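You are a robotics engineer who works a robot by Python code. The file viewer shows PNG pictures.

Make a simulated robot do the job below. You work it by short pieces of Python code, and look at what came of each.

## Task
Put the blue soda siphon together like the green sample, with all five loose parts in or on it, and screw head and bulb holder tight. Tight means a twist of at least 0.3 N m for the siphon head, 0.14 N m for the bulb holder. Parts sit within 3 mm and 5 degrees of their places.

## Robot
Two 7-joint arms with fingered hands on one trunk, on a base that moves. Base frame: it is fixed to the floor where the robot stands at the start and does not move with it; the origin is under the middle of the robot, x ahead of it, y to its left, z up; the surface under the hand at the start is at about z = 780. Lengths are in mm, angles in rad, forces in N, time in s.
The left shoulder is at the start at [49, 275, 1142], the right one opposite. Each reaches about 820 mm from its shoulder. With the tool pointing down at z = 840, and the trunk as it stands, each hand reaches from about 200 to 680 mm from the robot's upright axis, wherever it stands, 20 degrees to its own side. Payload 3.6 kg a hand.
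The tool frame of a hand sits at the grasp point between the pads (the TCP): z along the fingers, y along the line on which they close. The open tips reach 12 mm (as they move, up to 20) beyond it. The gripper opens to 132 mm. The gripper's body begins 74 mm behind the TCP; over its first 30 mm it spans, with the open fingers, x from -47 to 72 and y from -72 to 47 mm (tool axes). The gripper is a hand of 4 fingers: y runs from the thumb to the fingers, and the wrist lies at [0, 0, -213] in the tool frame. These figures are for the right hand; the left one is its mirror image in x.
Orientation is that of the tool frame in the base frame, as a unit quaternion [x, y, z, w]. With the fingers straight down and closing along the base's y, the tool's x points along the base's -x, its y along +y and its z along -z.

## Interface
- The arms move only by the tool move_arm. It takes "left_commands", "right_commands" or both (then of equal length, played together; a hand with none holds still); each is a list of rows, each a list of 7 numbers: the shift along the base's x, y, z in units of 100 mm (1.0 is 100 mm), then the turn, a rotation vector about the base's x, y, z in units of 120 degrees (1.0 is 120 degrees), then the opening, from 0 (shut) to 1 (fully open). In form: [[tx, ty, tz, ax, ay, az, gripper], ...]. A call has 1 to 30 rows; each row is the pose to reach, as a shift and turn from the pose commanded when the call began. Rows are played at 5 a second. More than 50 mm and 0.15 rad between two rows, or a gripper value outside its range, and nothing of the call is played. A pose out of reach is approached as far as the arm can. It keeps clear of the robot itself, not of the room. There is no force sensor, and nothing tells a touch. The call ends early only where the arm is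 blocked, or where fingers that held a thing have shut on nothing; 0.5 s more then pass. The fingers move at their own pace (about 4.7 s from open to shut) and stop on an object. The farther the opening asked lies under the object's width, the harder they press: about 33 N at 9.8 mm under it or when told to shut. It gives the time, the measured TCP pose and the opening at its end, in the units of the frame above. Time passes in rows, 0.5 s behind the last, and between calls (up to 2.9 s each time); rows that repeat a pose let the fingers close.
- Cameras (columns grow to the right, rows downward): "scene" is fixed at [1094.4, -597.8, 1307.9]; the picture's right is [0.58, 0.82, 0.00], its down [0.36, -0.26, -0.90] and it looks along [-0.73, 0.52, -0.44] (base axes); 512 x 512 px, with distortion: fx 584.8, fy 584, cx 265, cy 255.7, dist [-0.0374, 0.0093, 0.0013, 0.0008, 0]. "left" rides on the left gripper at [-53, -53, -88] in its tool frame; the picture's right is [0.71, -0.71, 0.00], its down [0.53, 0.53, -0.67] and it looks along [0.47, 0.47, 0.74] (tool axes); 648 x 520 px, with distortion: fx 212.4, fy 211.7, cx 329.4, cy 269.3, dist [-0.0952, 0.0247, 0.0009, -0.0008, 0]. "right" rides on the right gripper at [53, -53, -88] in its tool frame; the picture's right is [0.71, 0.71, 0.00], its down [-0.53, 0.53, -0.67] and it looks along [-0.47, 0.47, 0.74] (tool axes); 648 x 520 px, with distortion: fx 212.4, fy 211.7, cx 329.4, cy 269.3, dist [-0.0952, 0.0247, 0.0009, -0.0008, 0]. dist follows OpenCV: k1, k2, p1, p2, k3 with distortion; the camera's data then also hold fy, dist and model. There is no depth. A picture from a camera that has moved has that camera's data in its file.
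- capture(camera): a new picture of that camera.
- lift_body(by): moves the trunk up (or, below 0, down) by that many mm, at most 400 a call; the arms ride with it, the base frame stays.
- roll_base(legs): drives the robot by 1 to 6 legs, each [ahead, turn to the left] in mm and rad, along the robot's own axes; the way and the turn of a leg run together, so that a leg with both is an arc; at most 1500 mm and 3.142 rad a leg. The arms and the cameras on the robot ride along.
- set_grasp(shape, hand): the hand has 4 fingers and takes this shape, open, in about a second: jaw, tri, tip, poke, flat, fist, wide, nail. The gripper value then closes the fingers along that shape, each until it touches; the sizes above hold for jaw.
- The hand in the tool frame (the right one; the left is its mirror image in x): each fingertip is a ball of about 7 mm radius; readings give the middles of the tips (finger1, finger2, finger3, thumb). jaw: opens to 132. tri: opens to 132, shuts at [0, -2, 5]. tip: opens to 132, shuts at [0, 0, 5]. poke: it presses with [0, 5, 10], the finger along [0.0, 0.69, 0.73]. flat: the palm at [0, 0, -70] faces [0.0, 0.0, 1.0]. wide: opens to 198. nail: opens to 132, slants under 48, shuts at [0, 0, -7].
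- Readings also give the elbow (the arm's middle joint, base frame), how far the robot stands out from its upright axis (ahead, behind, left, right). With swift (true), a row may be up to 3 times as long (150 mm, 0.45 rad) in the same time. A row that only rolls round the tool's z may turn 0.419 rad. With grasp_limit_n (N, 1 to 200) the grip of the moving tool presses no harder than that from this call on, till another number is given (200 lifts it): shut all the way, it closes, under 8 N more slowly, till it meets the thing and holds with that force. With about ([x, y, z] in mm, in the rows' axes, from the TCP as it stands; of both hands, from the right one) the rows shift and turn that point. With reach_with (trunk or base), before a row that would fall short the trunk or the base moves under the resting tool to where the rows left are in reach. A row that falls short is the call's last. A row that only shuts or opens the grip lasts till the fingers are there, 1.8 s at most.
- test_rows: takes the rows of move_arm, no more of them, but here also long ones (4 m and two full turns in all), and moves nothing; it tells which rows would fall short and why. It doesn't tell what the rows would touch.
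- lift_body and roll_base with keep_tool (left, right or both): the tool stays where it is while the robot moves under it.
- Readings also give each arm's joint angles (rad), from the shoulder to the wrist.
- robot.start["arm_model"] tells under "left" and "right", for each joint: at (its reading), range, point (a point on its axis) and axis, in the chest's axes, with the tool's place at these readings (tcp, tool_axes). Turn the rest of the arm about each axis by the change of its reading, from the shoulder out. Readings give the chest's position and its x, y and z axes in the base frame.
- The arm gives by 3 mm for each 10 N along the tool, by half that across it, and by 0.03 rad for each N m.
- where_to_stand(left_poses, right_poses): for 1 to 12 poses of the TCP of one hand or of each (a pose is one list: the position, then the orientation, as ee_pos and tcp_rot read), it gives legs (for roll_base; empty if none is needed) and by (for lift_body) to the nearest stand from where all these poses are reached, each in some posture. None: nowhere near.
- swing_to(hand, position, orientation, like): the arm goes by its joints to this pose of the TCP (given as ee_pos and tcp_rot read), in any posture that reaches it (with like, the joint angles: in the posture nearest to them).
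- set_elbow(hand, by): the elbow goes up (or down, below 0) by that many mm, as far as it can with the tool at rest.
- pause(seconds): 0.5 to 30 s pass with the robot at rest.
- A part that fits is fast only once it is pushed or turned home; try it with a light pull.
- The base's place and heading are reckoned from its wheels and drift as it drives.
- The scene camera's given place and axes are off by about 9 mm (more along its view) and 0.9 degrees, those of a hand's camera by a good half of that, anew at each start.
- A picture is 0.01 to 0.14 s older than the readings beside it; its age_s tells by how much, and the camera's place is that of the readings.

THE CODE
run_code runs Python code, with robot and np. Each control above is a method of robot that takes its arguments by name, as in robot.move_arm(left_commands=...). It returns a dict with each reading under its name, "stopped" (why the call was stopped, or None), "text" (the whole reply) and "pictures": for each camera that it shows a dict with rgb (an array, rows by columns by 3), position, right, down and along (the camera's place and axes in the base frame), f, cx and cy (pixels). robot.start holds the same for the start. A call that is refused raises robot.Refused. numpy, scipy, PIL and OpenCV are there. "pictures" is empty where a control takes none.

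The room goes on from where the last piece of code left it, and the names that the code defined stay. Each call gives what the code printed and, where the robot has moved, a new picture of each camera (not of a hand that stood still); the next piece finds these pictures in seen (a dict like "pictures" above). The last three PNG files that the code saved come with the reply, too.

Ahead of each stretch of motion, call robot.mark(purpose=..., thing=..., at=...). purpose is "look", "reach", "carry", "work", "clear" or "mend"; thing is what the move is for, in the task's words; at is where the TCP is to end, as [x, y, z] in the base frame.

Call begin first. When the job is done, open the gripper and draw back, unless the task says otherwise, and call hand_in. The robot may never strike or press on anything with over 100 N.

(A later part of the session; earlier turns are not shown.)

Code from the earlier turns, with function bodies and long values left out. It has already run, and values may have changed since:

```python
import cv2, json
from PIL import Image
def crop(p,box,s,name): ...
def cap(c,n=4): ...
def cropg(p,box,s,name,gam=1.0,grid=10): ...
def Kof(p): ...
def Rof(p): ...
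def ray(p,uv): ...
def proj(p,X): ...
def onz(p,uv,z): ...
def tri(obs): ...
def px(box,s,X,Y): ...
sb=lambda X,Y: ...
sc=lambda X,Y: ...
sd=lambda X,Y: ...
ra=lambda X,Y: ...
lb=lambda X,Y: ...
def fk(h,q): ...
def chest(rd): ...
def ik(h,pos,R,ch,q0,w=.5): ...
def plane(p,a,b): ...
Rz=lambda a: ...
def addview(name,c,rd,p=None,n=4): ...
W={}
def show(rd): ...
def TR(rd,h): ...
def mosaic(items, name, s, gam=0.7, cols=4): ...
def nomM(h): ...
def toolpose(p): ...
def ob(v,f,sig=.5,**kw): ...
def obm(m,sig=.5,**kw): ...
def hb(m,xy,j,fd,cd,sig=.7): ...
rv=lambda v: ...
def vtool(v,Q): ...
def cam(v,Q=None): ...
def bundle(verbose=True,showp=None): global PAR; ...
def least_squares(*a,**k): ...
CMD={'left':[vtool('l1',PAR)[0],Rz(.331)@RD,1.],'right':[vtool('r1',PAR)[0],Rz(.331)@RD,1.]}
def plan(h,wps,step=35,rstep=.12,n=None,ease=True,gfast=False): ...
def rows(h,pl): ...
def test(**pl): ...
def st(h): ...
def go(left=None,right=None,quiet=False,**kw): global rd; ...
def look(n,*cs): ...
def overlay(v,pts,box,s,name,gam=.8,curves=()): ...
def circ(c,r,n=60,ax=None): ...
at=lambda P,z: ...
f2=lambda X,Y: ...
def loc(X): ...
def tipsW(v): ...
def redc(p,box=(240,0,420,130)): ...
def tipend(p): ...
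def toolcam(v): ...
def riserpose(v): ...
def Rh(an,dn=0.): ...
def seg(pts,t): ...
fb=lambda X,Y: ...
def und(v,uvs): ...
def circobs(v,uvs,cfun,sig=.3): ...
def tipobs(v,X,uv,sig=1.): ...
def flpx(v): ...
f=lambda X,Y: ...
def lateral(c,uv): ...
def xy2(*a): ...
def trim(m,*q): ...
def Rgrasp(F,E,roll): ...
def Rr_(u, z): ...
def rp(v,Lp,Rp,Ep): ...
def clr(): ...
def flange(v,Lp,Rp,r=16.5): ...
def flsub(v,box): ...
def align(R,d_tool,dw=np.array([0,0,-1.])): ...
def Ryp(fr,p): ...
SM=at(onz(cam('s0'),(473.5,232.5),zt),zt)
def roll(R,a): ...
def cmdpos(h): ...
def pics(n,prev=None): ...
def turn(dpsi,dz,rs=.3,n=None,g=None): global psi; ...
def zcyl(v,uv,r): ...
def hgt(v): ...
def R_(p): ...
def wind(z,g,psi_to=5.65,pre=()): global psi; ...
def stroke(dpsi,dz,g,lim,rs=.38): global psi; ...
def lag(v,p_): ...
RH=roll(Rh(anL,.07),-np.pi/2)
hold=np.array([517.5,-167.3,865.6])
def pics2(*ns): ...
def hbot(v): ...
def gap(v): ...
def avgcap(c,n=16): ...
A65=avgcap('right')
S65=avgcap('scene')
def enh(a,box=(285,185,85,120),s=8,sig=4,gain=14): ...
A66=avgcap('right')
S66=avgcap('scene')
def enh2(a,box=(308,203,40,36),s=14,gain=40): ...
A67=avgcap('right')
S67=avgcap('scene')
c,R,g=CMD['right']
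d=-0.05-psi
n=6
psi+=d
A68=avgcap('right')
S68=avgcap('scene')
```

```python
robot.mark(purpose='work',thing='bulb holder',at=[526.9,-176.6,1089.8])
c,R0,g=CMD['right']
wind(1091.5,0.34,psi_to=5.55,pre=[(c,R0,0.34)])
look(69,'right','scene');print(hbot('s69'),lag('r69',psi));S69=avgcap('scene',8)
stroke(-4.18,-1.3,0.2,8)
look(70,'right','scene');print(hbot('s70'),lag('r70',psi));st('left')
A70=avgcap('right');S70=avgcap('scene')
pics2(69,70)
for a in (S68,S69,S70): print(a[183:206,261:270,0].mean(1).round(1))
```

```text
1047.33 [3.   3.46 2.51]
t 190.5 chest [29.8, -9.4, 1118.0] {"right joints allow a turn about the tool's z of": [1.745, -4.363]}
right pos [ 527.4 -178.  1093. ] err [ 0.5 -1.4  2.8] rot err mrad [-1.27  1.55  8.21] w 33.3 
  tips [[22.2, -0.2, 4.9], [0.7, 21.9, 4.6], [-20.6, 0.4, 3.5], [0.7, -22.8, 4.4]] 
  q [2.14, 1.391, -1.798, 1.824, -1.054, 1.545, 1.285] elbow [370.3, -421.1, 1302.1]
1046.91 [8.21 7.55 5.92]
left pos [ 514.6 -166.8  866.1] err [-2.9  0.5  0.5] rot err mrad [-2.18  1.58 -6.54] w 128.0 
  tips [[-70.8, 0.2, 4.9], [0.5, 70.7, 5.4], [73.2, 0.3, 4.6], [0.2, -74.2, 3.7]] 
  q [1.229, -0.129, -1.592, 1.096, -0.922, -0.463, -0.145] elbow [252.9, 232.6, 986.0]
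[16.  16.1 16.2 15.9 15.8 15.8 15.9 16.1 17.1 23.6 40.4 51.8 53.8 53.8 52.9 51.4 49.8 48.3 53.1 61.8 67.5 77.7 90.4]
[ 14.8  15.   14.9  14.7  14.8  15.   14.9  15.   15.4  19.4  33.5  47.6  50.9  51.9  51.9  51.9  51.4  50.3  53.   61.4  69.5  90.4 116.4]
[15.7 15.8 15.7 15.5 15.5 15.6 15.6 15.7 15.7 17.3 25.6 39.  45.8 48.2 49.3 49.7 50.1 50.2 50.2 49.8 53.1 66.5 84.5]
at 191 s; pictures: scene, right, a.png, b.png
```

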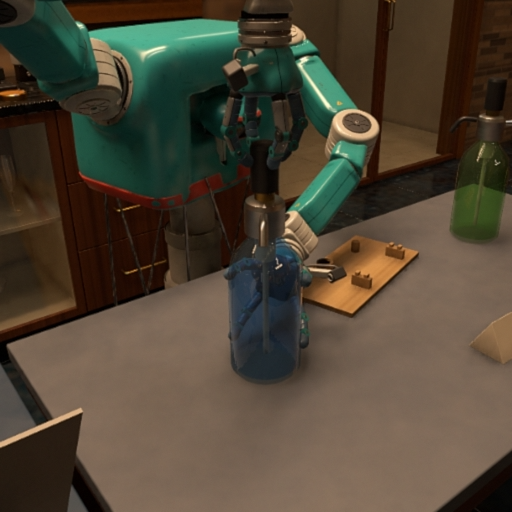

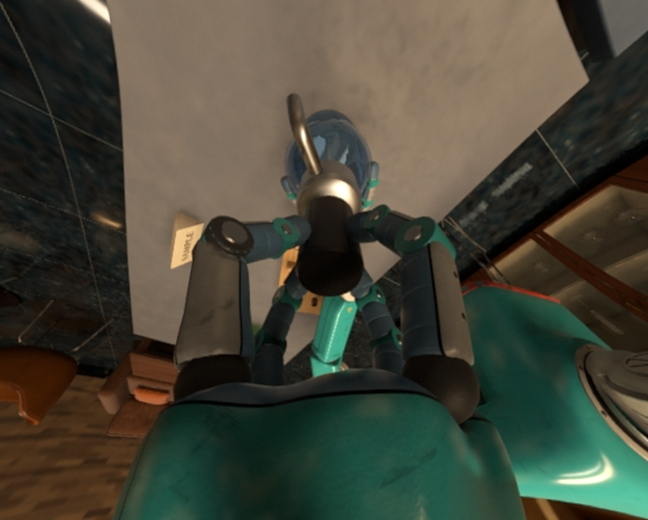

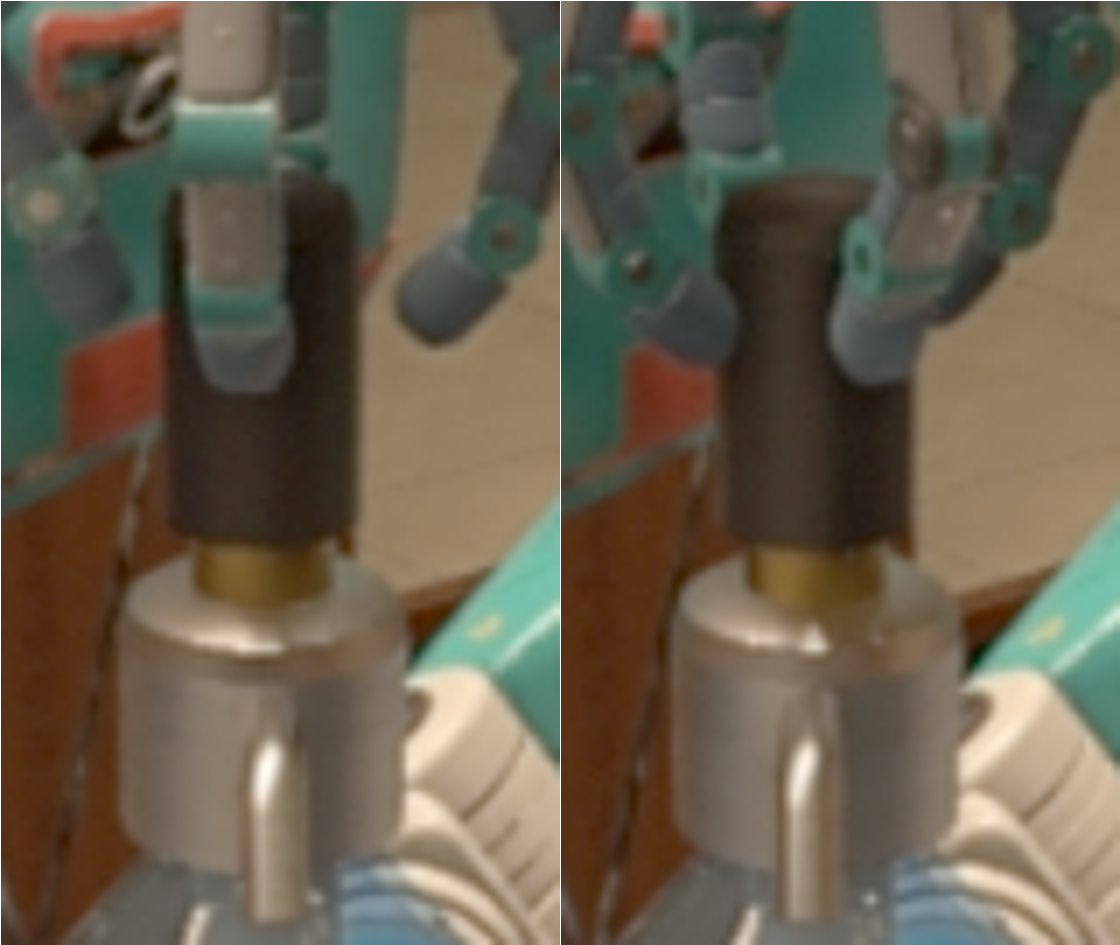

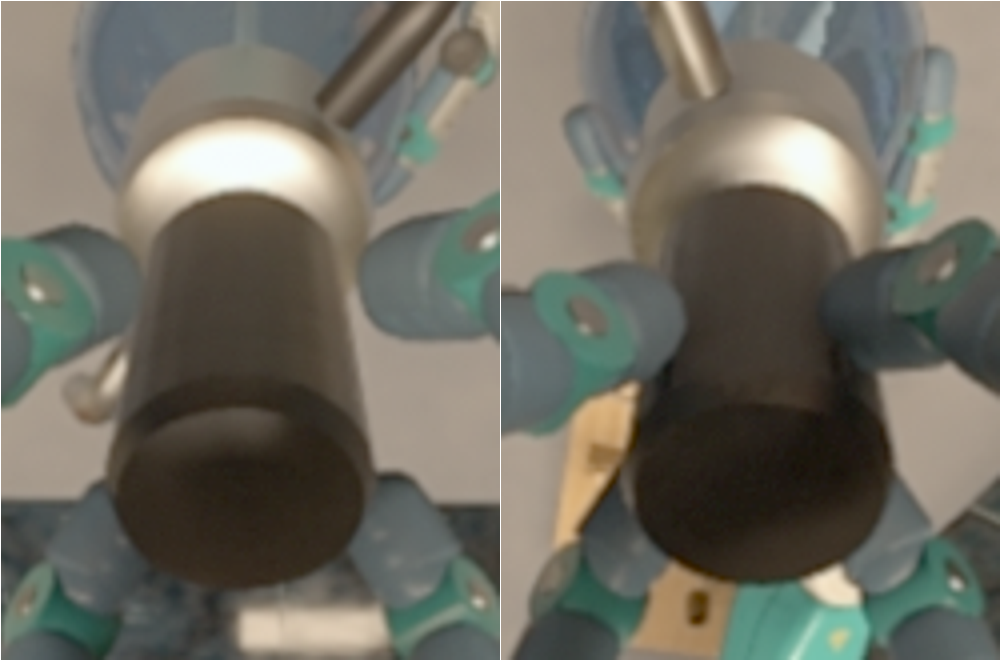

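```python
robot.mark(purpose='work',thing='bulb holder',at=[526.4,-177.2,1090.6])
c,R,g=CMD['right'];c2=c+[-.5,-.6,.4]
go(right=[(c2,R,0.15)]+[(c2,R_(psi-.05*k),0.15) for k in (1,2,3)],grasp_limit_n=18);psi-=.15
look(71,'right','scene');print(hbot('s71'),lag('r71',psi));st('left')
pics2(70,71)
```

```text
t 191.8 chest [29.8, -9.2, 1118.0] {"right joints allow a turn about the tool's z of": [1.571, -4.538]}
right pos [ 525.2 -177.  1091.8] err [-1.2  0.2  1.2] rot err mrad [-4.42 -0.65 19.8 ] w 33.2 
  tips [[22.2, -0.2, 4.9], [0.0, 20.6, 4.6], [-20.5, -0.5, 3.7], [-0.4, -21.2, 4.5]] 
  q [2.149, 1.391, -1.808, 1.829, -1.056, 1.541, 1.422] elbow [371.8, -422.9, 1300.6]
1047.65 [19.8  19.98 21.12]
left pos [ 513.8 -165.7  865.2] err [-3.7  1.6 -0.4] rot err mrad [ -2.55   1.96 -14.77] w 127.9 
  tips [[-70.0, -1.0, 5.2], [0.5, 70.7, 5.4], [73.2, 0.3, 4.6], [-0.2, -73.0, 5.5]] 
  q [1.227, -0.124, -1.59, 1.101, -0.935, -0.454, -0.136] elbow [252.2, 233.7, 984.6]
at 192 s; pictures: scene, right, a.png, b.png
```

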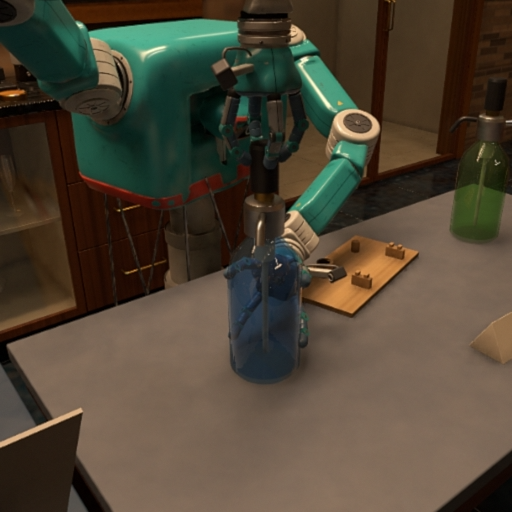

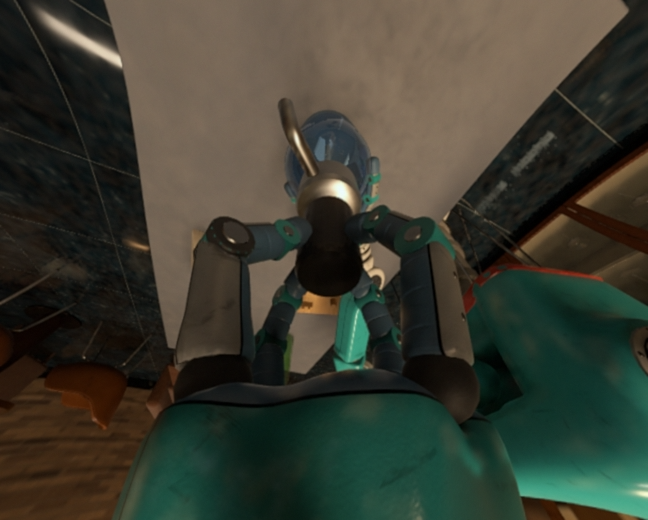

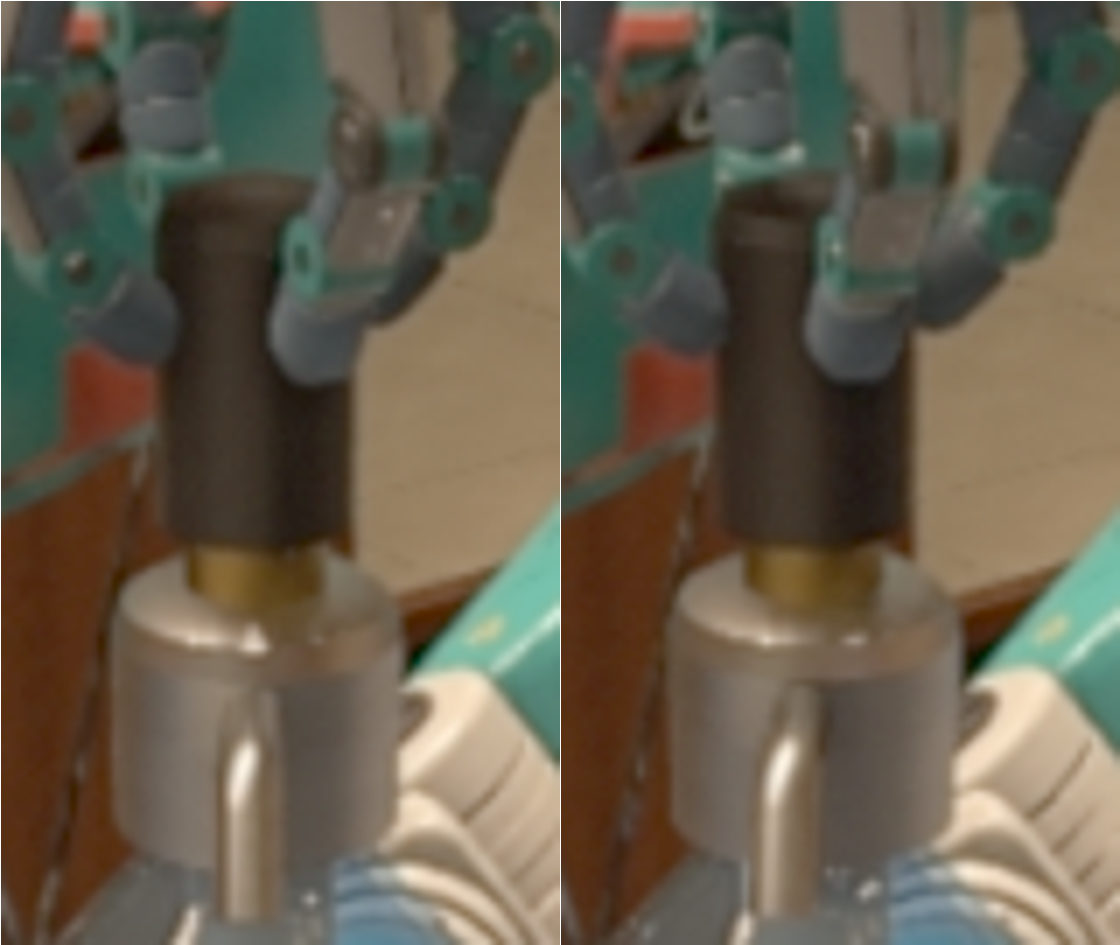

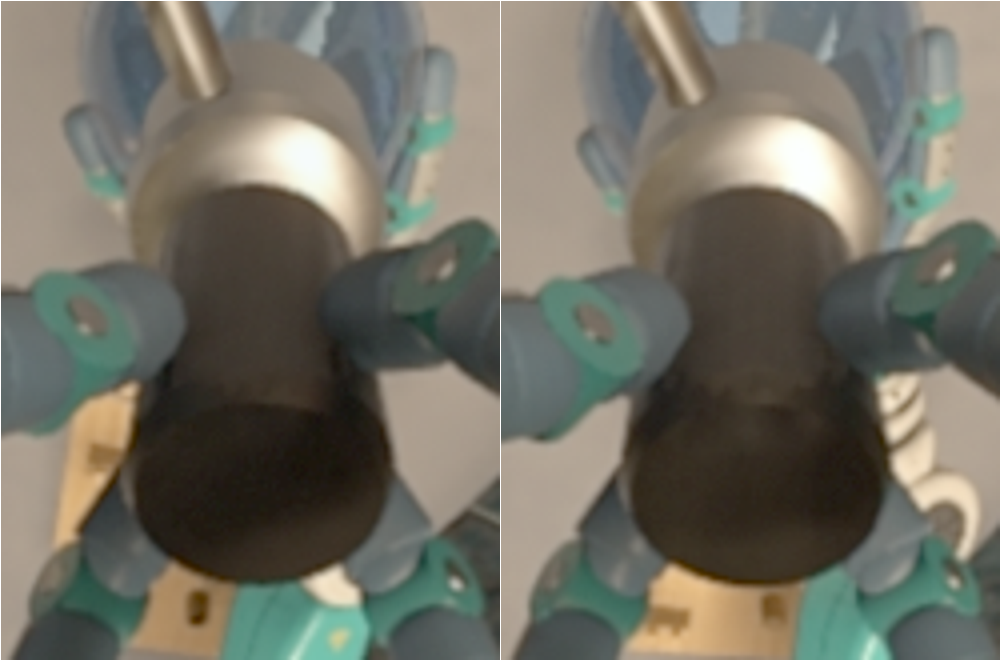

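```python
c,R,g=CMD['right'];cl,Rl,gl=CMD['left']
endR=np.array([490,-270,1200.]);endL=hold-110*RH[:,2]+[0,0,20]
sv={h:list(CMD[h]) for h in CMD}
CMD['right'][2]=0.5;pR=plan('right',[(c+[0,0,65],R,0.5,25),(endR,R,0.5)])
CMD['left'][2]=0.88;pL=plan('left',[(endL,RH,0.88)],step=22)
for h in sv: CMD[h]=sv[h]
print(len(pR),len(pL));print(test(left=pL,right=pR))
```

```text
7 7
every row is in reach
left fingertips at the last pose, as now bent (base frame): [[479.0, -54.0, 843.0], [406.0, -122.0, 843.0], [409.0, -127.0, 944.0], [485.0, -58.0, 944.0]]
right fingertips at the last pose, as now bent (base frame): [[482.0, -291.0, 1197.0], [470.0, -263.0, 1198.0], [497.0, -251.0, 1198.0], [510.0, -277.0, 1198.0]]
None
at 192 s; pictures: scene
```

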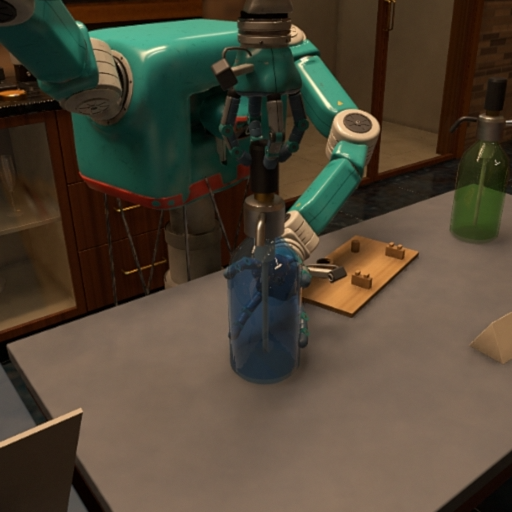

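```python
robot.mark(purpose='clear',thing='blue soda siphon',at=[float(x) for x in endR])
go(right=[(c,R,0.42)],quiet=True)
go(left=[(cl,Rl,0.88)],quiet=True)
st('left')
pR=[(p,r,0.5) for p,r,_ in pR]
go(left=pL,right=pR)
look(72,'left','right','scene')
S72=avgcap('scene',12);v72=dict(W['s72']);v72['rgb']=S72.round().astype(np.uint8)
mosaic([(v72,215,130,110,260),(v72,402,30,110,260)],'a.png',4,.55,cols=2)
mosaic([(v72,436,50,76,120),(v72,228,130,76,120)],'b.png',8,.55,cols=2)
```

```text
left pos [ 516.3 -166.6  865.2] err [-1.2  0.7 -0.4] rot err mrad [-0.47 -0.19 -0.38] w 174.3 
  tips [[-93.5, -0.1, -7.9], [0.7, 93.2, -7.7], [93.0, 0.1, -9.2], [0.2, -94.0, -8.6]] 
  q [1.23, -0.133, -1.592, 1.091, -0.913, -0.466, -0.152] elbow [251.8, 231.7, 986.0]
t 196.6 chest [30.7, -8.9, 1118.7] {"left joints allow a turn about the tool's z of": [1.571, -3.84], "right joints allow a turn about the tool's z of": [1.745, -4.363]}
left pos [441.2 -86.4 892.7] err [-1.44  0.67 -0.59] rot err mrad [ 1.94  0.81 -1.43] w 173.9 
  tips [[-93.4, 0.2, -8.3], [0.7, 93.2, -7.7], [93.0, 0.1, -9.2], [0.2, -94.0, -8.6]] 
  q [1.267, 0.22, -1.684, 1.726, -0.686, -0.733, -0.391] elbow [255.4, 337.3, 1009.9]
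right pos [ 489.4 -269.9 1201.4] err [-0.6  0.1  1.4] rot err mrad [-2.79  0.49  5.38] w 66.0 
  tips [[38.5, -0.9, 5.4], [-0.1, 38.8, 4.9], [-39.1, 0.1, 5.6], [0.1, -39.6, 5.0]] 
  q [2.353, 1.611, -1.733, 1.751, -0.988, 1.916, 1.309] elbow [315.5, -474.4, 1305.2]
at 197 s; pictures: scene, right, left, a.png, b.png
```

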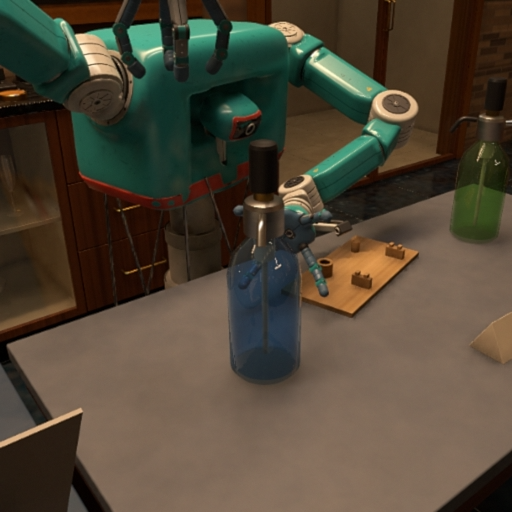

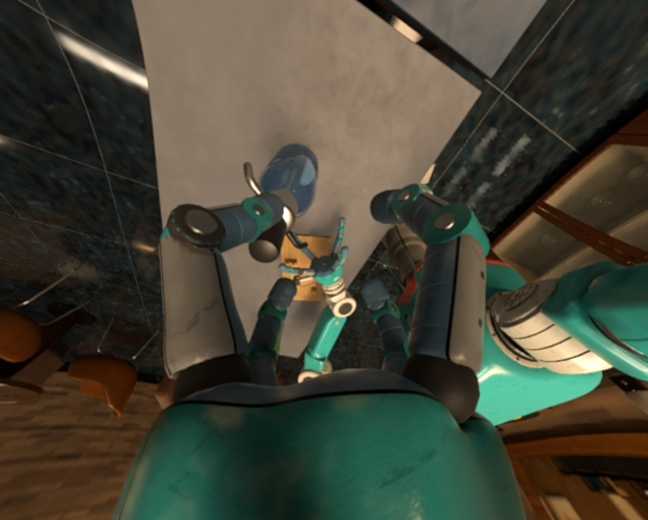

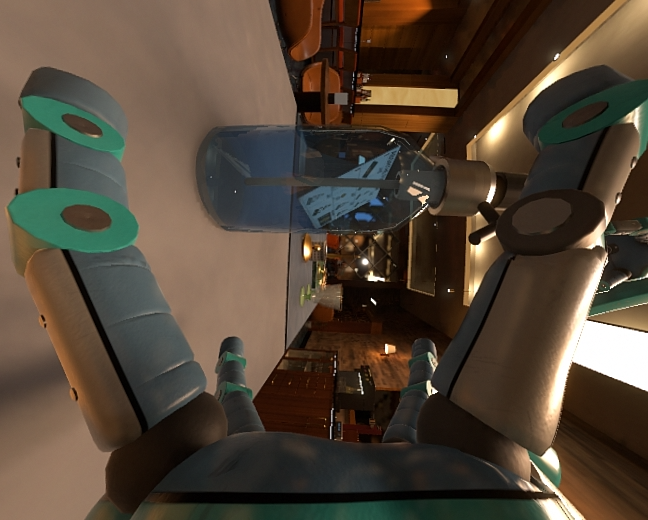

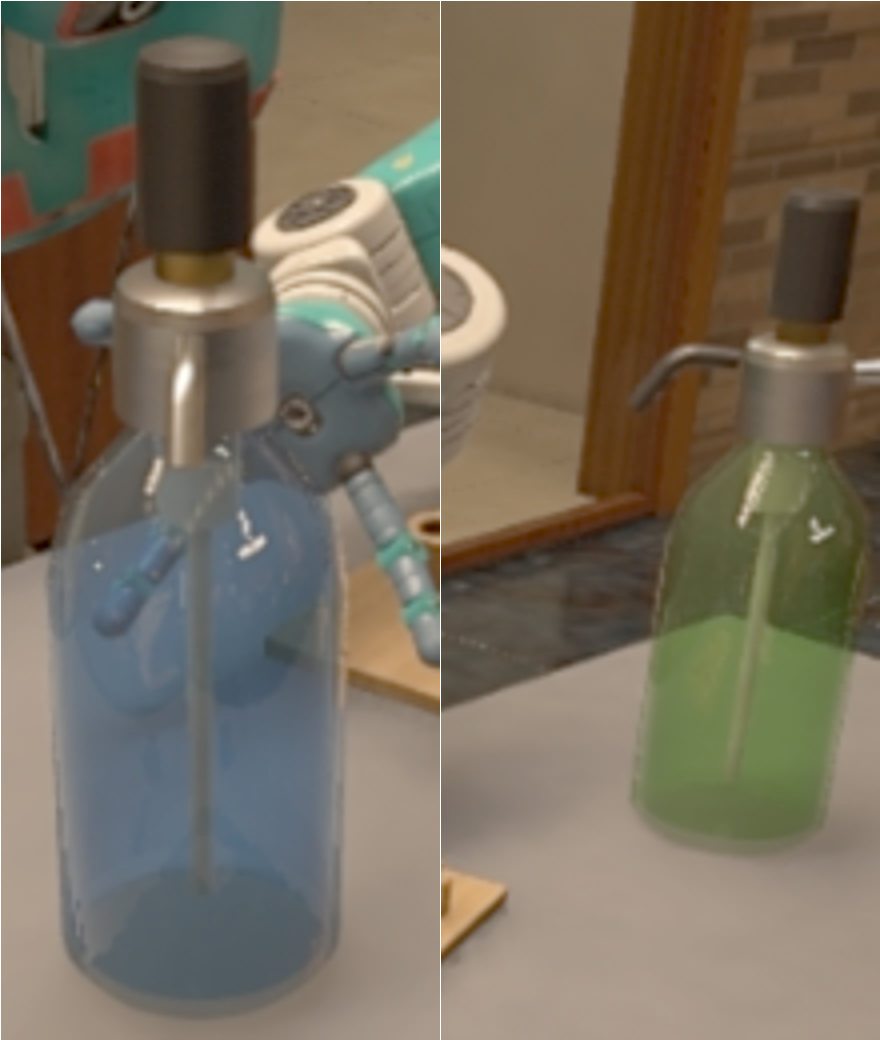

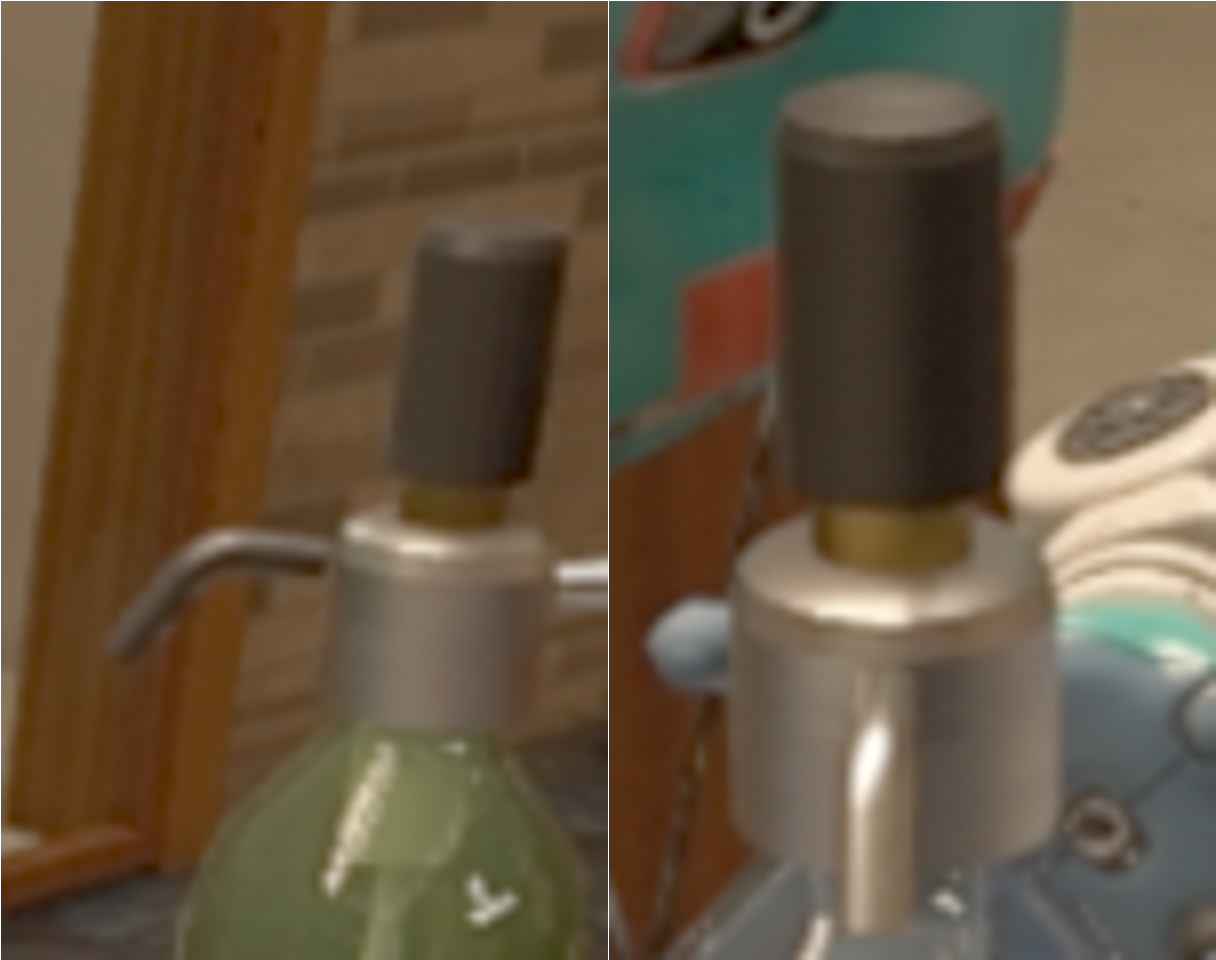

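```python
def zat(px,c,r=0):
    o,d=ray(cam('s72'),px);p=(o[:2]-np.array(c[:2]));A=d[:2]@d[:2];b=p@d[:2]
    s_=-b/A if r==0 else (-b-np.sqrt(max(0,b*b-A*(p@p-r*r))))/A
    return round(o[2]+d[2]*s_,1)
B=[525.5,-177.8]
f=lambda x,y,x0,y0:(x0+x/8-.5,y0+y/8-.5)
for nm,pb,ps,r in [('top',(890-608,105),(495,232),0),('holder edge',(895-608,506),(455,486),17.3),('head edge',(930-608,880),(425,731),27.5)]:
    print(nm,zat(f(*pb,228,130),B,r),zat(f(*ps,436,50),SM,r))
g=lambda x,y,x0,y0:(x0+x/4-.5,y0+y/4-.5)
print('tube end',zat(g(204,889,215,130),B),zat(g(734-440,779,402,30),SM))
Image.fromarray(np.hstack([robot.start['pictures']['scene']['rgb'],v72['rgb']])).save('a.png')
```

```text
top 1105.3 1103.5
holder edge 1047.8 1046.0
head edge 989.9 988.1
tube end 801.0 798.9
at 197 s; pictures: a.png
```

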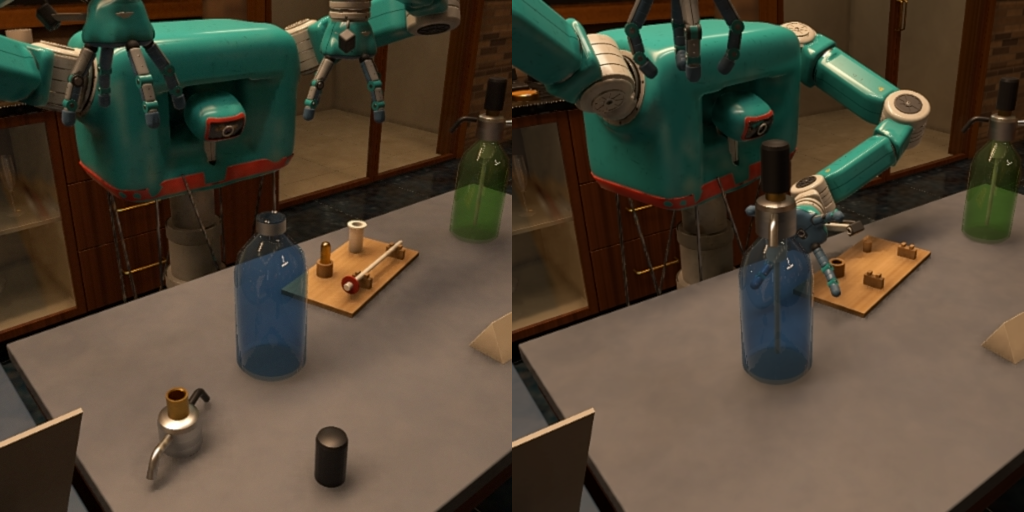

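Request:
hand_in()

```text
Handed in.
```

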